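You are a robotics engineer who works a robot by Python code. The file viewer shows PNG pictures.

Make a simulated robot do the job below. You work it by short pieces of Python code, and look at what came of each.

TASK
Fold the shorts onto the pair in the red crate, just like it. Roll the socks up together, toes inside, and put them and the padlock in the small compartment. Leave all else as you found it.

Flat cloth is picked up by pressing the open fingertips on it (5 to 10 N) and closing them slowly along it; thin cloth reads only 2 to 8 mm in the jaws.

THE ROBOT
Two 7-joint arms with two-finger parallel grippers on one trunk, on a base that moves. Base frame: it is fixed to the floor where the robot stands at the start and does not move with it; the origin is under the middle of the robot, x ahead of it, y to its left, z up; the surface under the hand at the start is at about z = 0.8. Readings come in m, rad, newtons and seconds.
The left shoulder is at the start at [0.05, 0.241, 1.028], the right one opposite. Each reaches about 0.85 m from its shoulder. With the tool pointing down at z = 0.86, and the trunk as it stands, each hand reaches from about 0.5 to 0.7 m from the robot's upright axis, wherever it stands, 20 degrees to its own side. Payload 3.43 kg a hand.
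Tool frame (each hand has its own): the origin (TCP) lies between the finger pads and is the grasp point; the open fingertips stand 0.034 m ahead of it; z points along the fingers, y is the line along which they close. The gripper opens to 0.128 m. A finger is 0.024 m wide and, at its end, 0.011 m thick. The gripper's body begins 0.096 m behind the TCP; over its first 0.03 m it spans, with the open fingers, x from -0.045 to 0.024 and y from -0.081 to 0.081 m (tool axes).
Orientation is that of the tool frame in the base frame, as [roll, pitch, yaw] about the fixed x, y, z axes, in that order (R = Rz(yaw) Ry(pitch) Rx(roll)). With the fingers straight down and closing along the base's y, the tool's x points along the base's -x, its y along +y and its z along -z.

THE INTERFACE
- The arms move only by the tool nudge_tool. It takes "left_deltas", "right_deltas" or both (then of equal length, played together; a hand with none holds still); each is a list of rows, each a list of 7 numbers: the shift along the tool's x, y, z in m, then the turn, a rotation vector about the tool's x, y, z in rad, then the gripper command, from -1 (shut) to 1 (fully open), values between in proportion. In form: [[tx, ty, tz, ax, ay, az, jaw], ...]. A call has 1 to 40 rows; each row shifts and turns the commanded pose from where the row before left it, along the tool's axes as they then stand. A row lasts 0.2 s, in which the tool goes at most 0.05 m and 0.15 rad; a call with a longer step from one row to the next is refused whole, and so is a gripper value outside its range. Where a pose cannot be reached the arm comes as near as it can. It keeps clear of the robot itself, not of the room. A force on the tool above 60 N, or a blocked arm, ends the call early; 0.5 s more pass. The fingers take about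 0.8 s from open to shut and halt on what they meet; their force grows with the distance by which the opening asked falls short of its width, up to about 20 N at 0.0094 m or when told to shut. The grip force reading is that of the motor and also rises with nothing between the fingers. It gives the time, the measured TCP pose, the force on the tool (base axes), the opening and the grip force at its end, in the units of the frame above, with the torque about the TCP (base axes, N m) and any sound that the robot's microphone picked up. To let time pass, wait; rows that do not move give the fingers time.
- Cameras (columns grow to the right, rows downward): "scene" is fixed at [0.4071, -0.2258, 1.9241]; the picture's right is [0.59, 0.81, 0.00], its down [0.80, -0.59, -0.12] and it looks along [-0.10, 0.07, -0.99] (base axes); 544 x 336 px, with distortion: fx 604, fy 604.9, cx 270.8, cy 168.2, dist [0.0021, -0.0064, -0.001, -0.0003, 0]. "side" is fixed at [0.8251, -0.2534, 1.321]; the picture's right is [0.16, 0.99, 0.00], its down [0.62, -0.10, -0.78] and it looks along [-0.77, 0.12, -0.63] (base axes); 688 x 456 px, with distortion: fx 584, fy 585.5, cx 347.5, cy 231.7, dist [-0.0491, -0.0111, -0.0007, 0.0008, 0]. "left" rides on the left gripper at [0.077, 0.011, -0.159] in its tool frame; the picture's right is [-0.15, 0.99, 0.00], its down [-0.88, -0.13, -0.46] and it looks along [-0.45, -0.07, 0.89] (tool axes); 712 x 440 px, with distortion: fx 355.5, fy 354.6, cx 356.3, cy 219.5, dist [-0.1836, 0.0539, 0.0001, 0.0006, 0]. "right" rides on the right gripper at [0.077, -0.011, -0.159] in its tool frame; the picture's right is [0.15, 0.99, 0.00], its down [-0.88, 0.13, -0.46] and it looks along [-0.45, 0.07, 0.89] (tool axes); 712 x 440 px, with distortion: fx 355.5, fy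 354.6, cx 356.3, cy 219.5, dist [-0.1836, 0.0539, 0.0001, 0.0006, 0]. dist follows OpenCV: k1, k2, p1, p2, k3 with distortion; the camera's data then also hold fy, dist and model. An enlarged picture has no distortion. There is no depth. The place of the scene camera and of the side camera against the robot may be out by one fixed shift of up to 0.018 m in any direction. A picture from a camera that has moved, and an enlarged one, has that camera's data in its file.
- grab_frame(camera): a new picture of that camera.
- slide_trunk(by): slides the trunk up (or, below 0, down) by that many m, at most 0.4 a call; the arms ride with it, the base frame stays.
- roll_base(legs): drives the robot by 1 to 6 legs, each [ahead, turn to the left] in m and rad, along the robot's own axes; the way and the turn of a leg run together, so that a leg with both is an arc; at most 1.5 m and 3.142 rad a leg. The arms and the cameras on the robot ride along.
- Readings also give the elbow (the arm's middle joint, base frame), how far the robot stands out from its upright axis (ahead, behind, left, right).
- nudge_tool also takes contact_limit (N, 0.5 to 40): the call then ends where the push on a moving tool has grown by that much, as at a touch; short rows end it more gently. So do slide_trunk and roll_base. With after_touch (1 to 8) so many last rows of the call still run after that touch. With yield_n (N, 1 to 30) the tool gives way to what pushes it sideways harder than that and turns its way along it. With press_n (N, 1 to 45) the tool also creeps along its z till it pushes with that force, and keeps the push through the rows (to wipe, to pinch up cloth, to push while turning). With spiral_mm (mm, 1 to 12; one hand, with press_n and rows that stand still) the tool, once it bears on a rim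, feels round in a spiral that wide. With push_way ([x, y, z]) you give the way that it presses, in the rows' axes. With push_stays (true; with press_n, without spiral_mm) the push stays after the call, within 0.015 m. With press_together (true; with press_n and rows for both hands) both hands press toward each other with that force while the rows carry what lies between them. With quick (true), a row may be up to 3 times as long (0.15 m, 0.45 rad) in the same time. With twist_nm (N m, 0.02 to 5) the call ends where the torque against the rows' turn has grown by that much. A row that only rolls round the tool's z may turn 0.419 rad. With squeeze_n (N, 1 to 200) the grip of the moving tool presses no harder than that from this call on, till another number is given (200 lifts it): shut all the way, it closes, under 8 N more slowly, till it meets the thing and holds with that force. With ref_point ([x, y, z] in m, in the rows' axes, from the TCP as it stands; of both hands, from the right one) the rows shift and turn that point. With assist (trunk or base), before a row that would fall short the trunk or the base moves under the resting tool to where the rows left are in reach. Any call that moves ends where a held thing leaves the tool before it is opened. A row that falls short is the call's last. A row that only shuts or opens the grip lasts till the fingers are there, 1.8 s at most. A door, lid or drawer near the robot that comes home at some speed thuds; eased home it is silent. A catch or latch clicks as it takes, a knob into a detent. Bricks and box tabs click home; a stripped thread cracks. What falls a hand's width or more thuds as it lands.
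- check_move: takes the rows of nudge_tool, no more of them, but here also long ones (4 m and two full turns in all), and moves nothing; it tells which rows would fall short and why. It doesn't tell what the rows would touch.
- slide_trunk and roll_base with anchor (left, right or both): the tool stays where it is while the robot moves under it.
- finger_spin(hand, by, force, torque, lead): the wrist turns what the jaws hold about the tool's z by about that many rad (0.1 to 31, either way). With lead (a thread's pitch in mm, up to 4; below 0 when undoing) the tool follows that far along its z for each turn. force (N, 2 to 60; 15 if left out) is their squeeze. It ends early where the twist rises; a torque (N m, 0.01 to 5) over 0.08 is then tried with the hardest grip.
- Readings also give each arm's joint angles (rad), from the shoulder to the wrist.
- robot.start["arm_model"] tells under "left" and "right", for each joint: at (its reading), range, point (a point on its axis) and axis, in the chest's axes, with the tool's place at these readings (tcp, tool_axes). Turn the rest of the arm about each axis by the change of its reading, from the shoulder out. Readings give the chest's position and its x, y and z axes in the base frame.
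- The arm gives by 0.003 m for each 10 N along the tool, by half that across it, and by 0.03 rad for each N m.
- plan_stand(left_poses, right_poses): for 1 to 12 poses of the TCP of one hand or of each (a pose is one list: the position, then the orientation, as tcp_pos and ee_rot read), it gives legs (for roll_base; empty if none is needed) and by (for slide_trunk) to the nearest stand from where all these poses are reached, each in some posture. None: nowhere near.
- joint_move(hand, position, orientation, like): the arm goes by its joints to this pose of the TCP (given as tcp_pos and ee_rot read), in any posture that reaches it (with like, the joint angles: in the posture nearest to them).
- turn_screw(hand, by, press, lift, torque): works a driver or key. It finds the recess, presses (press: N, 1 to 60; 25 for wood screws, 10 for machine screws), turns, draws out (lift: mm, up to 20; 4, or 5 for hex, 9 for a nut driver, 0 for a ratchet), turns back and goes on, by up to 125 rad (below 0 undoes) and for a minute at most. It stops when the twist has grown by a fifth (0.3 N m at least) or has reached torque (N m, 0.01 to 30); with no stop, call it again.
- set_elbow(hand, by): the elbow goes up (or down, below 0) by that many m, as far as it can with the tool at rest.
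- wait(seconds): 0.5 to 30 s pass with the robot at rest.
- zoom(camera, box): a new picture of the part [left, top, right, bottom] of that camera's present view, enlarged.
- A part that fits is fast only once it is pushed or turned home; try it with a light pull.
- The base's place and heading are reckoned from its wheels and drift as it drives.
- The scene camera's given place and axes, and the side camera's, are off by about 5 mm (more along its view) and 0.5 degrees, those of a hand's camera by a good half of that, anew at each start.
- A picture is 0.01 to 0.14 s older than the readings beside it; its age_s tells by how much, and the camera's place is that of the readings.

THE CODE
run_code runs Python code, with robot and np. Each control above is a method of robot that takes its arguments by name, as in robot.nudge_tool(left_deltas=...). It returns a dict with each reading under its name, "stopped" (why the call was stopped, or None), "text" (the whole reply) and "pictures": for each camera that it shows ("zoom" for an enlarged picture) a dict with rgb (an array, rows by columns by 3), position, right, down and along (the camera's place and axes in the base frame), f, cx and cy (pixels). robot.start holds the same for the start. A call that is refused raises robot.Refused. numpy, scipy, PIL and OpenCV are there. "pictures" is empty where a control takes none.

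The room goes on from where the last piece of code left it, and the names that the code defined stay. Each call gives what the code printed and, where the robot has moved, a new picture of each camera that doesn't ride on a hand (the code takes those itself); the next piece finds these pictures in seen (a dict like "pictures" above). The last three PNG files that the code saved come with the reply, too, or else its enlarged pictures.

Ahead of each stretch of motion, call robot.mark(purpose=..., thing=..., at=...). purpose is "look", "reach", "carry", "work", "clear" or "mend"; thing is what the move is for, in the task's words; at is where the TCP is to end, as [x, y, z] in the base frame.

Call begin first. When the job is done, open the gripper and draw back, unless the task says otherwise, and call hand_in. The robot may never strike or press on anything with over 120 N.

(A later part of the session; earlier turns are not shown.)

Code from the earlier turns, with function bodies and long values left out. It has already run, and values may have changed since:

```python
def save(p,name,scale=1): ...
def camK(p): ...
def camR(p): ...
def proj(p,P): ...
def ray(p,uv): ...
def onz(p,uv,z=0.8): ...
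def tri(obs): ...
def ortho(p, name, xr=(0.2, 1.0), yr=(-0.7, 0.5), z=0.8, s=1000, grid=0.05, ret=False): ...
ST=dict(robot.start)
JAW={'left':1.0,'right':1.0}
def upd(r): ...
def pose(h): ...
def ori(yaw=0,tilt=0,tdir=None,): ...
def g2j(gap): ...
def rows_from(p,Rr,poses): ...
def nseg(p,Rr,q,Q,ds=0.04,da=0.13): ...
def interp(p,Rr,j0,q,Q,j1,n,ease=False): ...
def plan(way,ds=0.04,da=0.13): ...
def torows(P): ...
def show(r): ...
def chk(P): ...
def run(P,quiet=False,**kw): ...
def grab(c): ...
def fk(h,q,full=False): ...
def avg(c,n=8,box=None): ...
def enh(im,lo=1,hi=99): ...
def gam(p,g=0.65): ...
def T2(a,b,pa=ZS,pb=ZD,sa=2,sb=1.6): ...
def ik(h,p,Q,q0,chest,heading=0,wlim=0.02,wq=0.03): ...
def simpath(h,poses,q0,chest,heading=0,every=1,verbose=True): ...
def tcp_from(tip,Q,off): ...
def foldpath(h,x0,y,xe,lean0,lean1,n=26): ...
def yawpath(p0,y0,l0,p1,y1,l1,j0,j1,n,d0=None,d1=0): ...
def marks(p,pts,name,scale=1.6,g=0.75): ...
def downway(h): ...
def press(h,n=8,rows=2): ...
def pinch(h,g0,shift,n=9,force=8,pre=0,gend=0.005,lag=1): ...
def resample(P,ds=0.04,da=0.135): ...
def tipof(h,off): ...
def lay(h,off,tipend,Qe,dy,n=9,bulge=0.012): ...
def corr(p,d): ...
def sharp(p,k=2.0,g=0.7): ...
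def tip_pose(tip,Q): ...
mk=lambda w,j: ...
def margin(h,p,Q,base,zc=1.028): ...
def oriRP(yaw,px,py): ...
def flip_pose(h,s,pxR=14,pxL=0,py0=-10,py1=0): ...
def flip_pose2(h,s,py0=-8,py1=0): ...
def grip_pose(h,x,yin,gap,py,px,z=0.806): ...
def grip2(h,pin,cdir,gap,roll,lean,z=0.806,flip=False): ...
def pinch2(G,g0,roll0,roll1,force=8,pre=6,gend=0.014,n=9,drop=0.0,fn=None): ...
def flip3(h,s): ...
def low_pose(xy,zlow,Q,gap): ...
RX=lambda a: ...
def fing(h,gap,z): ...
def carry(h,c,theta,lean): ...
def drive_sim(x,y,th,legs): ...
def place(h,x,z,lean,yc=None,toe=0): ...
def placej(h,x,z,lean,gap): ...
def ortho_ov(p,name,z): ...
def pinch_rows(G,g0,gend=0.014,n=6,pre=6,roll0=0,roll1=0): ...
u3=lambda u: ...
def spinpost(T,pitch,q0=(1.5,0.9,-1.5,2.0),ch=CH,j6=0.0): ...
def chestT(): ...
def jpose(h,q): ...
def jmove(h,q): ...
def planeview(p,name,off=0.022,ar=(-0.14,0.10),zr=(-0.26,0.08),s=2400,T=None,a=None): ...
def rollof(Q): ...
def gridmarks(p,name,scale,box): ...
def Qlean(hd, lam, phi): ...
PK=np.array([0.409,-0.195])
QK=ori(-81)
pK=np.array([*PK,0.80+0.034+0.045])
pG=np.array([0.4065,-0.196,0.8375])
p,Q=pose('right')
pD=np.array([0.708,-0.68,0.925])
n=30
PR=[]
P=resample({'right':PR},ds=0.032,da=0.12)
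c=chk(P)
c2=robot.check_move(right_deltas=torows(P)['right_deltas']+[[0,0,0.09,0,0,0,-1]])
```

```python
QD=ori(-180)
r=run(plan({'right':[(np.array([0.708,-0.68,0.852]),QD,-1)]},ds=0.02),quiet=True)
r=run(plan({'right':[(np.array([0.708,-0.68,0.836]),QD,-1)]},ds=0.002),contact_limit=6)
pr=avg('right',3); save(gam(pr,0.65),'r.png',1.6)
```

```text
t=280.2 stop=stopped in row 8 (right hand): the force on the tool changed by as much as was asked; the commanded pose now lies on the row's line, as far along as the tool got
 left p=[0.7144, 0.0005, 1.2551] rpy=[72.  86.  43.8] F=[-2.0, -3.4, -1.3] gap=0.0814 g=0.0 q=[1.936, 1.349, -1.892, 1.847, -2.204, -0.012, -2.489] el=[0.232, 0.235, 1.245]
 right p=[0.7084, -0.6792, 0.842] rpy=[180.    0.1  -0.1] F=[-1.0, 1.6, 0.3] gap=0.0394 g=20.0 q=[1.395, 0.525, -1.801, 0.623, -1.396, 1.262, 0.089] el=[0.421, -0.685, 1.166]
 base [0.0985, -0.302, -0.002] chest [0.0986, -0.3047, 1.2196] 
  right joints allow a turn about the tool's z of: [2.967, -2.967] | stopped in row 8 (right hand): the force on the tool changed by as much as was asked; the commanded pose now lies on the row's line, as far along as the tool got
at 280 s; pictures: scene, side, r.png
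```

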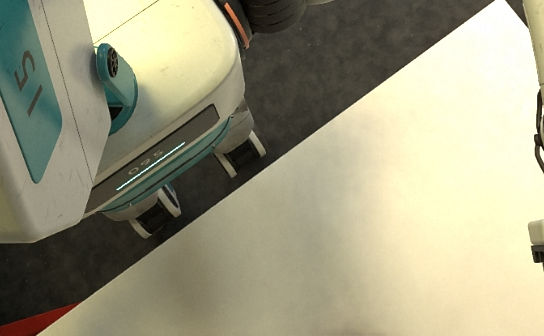

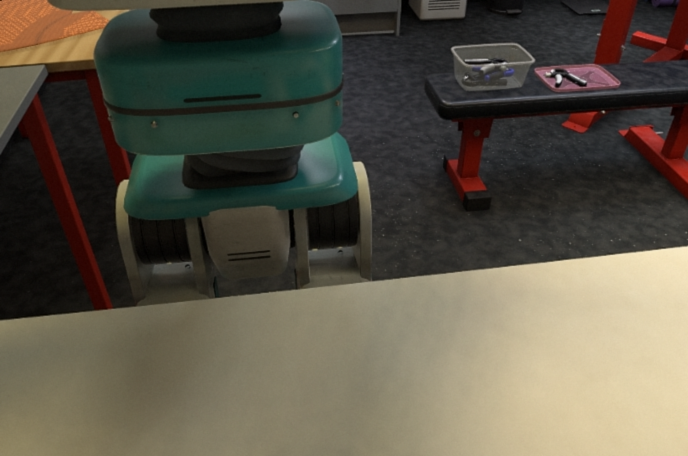

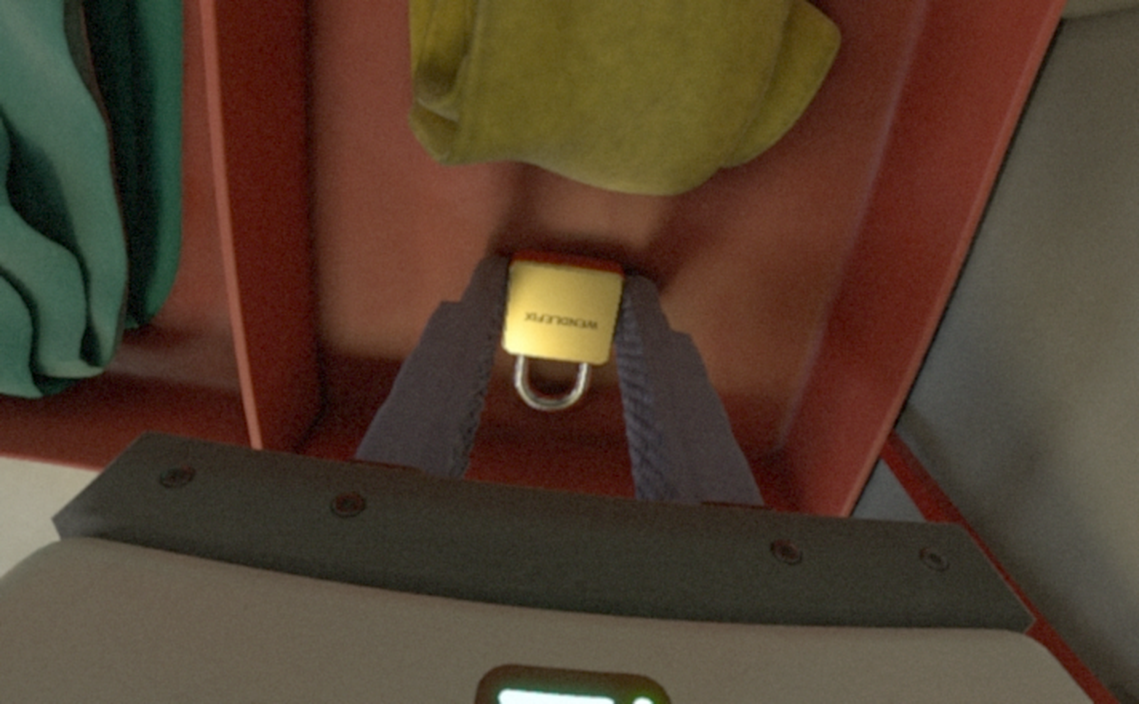

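```python
p,Q=pose('right'); pE=np.array([0.64,-0.53,1.09]); QE=ori(-180,38,0)
P=plan({'right':[(p+[0,0,0.075],QD,g2j(0.07)),(p+[-0.012,0.03,0.15],ori(-180,12,0),g2j(0.11)),(pE,QE,1)]},ds=0.03)
JAW['right']=-1
P['right']=[(p,Q,g2j(0.058))]+[(a,b,max(j,g2j(0.058))) for a,b,j in P['right']]
c=chk(P)
if 'every row' in c['text']:
    robot.mark(purpose='clear',thing='padlock',at=pE.tolist())
    r=run(P)
    pr=avg('right',8); save(gam(pr,0.65),'r.png',1.9)
    ortho(gam(pr,0.6),'o.png',(0.58,1.02),(-0.84,-0.15),0.825,2000,0.05)
    pl=avg('left',4); save(gam(pl,0.7),'l.png',1.4)
```

```text
check: every row is in reach
t=283.5 stop=None
 left p=[0.7146, 0.0004, 1.2551] rpy=[71.9 86.  43.7] F=[-0.5, -1.7, -1.1] gap=0.0814 g=0.2 q=[1.923, 1.349, -1.881, 1.847, -2.204, -0.012, -2.492] el=[0.232, 0.235, 1.245]
 right p=[0.639, -0.5305, 1.0903] rpy=[-179.8  -38.1   -0.2] F=[0.5, -0.7, 1.1] gap=0.1280 g=0.1 q=[1.89, 0.951, -1.759, 2.056, -1.984, 1.26, 1.192] el=[0.336, -0.787, 1.278]
 base [0.0985, -0.302, -0.002] chest [0.0988, -0.3048, 1.2205] 
  right joints allow a turn about the tool's z of: [1.92, -4.363]
at 284 s; pictures: scene, side, r.png, o.png, l.png
```

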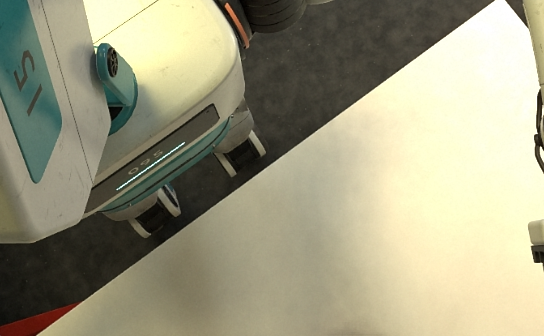

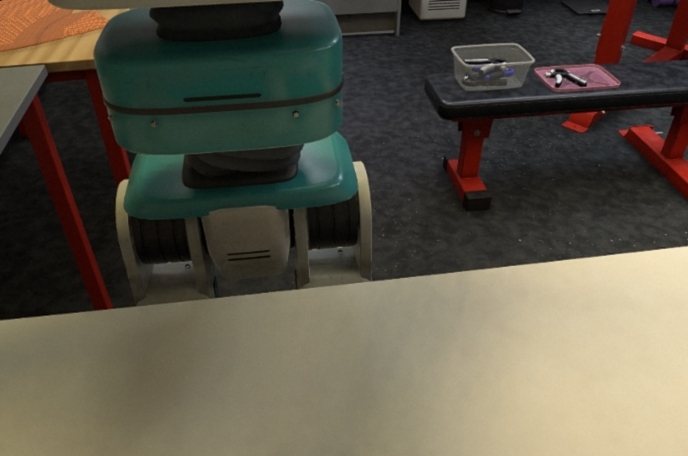

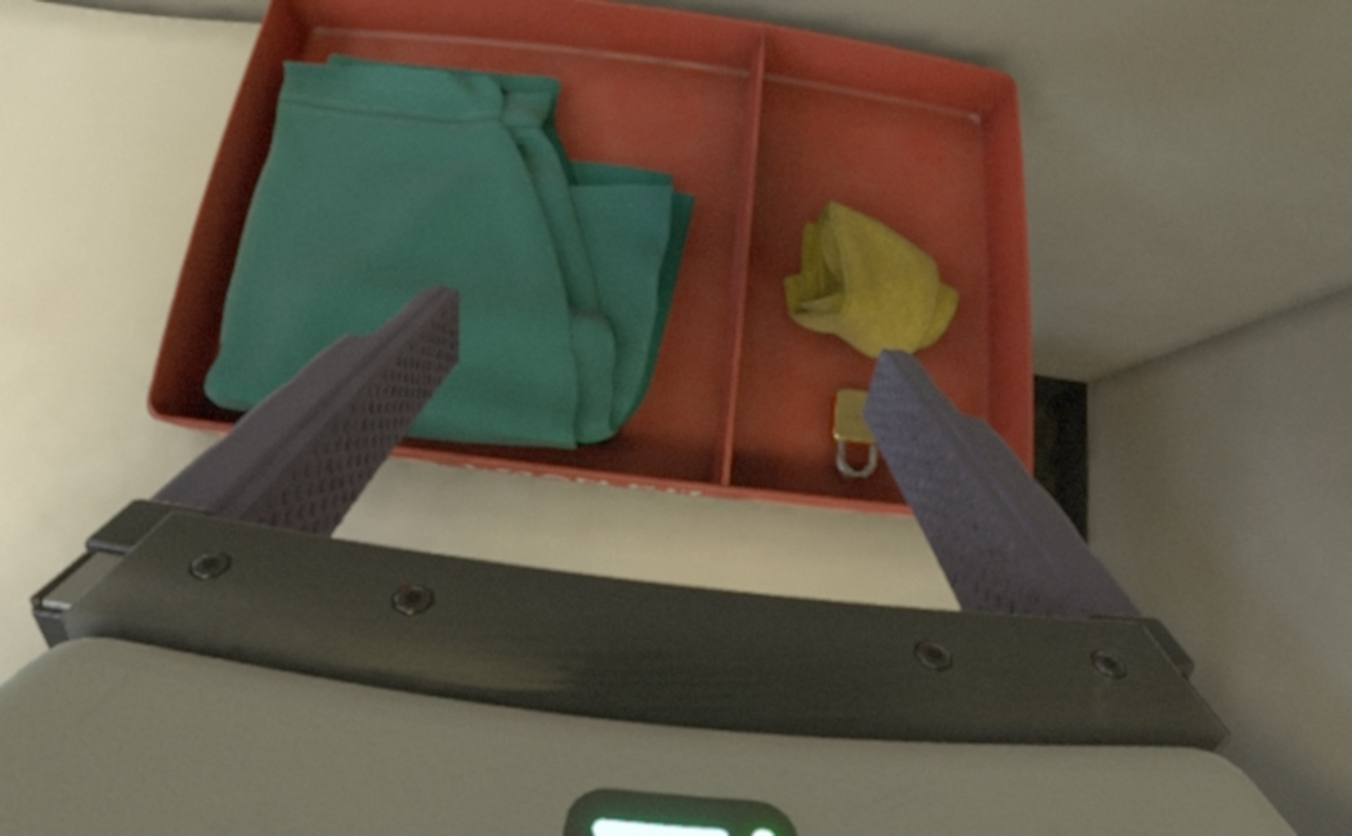

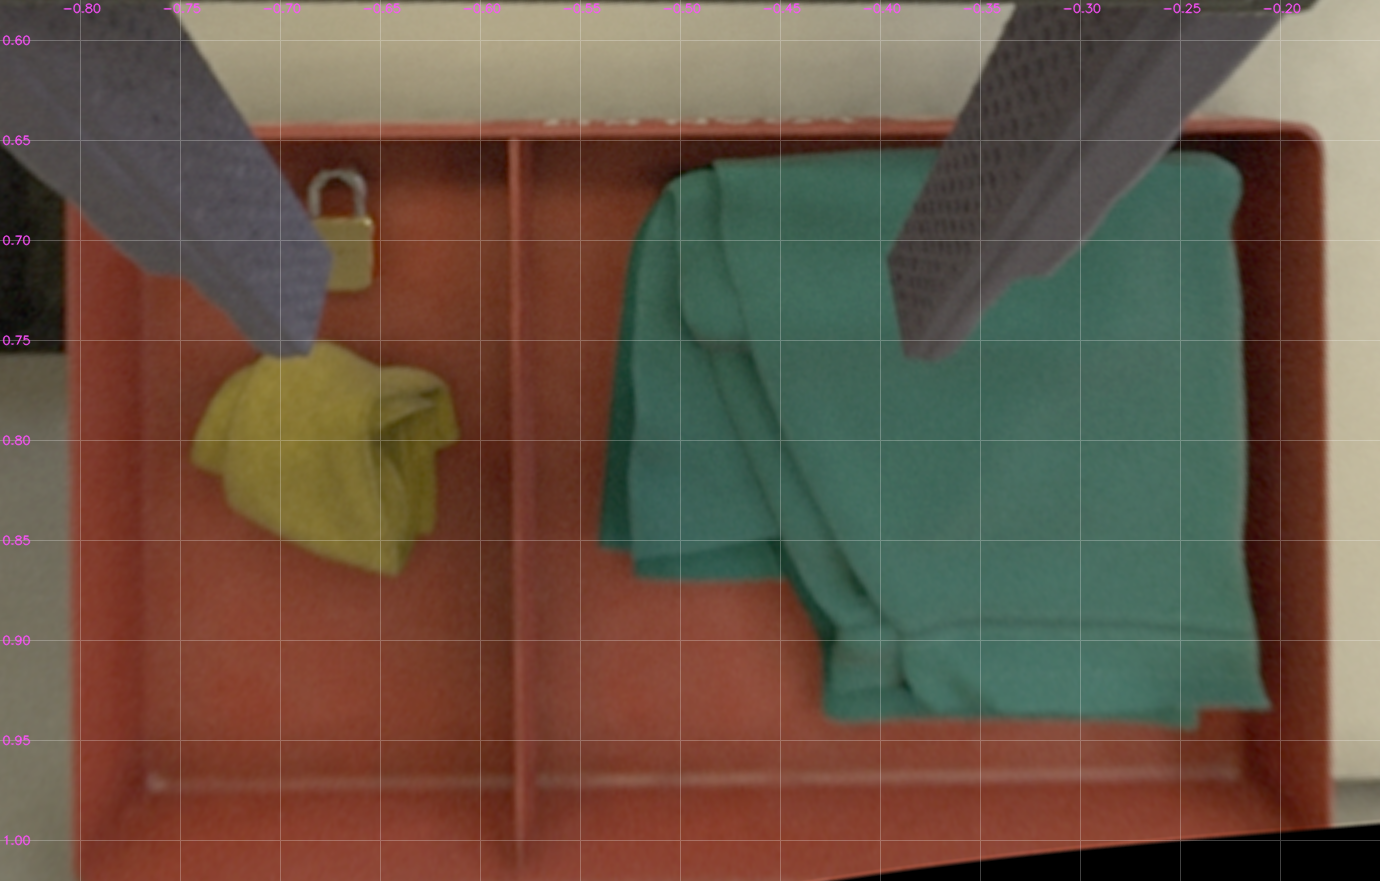

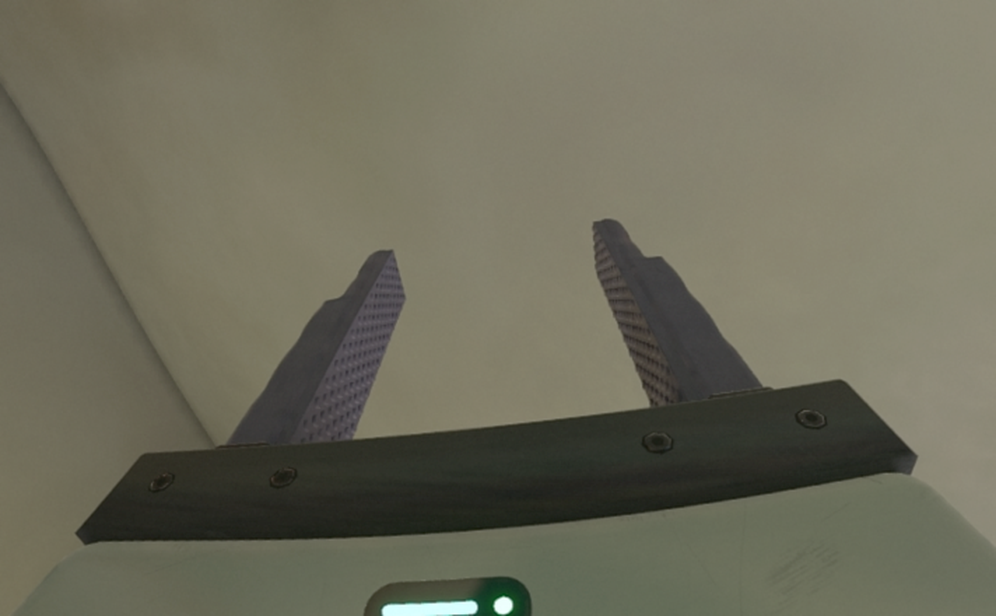

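```python
z=avg('right',8,box=[395,90,525,200]); save(gam(z,0.6),'a.png',1.4)
z=avg('right',8,box=[90,10,390,250]); save(gam(z,0.6),'b.png',1.5)
```

```text
at 284 s; pictures: a.png, b.png
```

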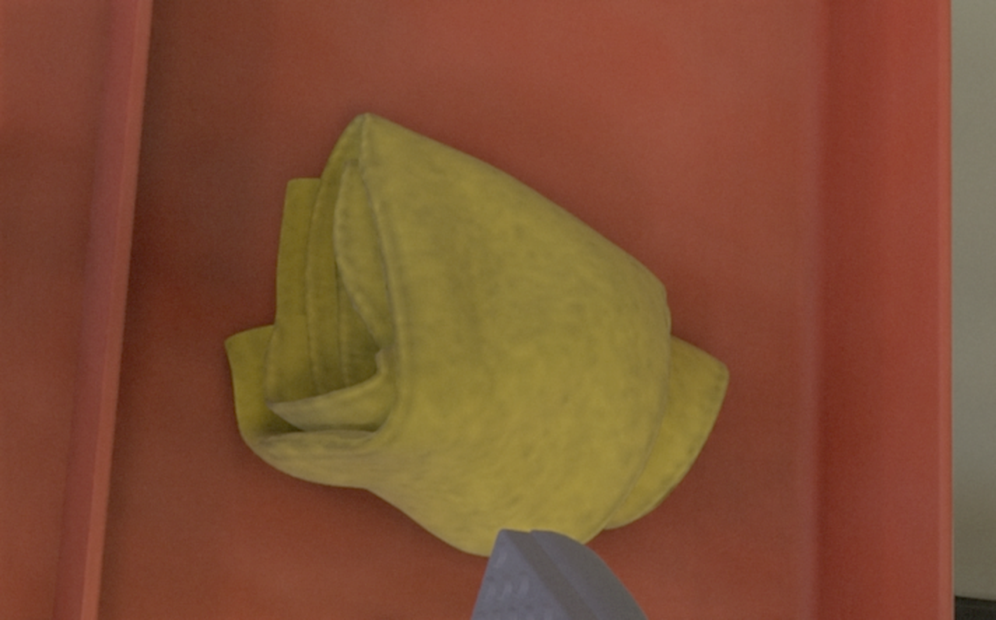

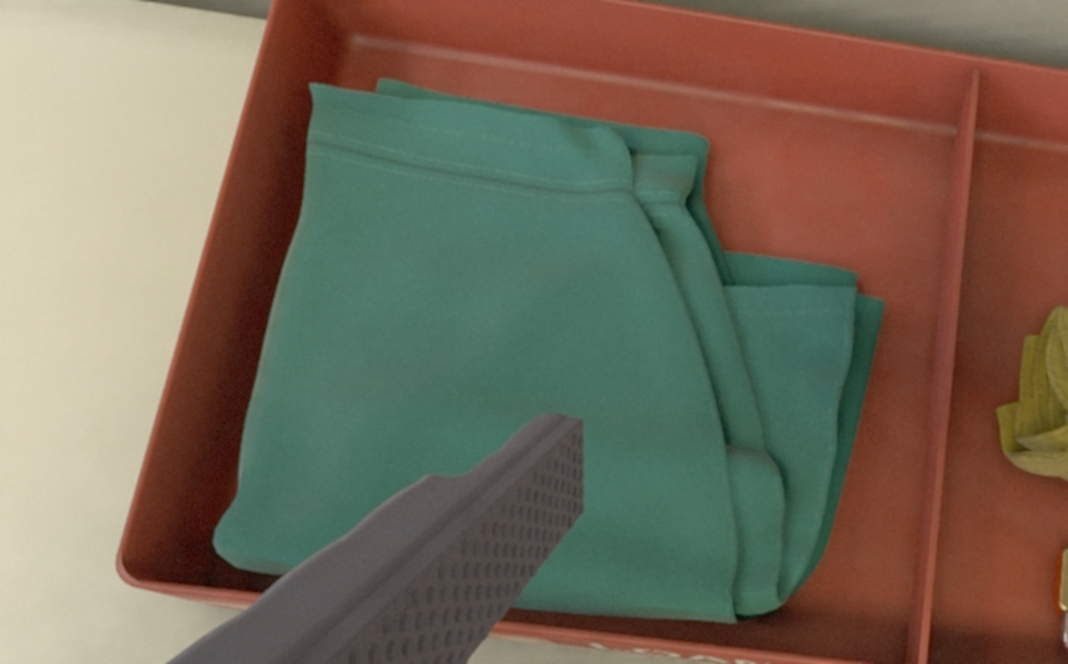

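Request:
hand_in()

```text
Handed in.
```

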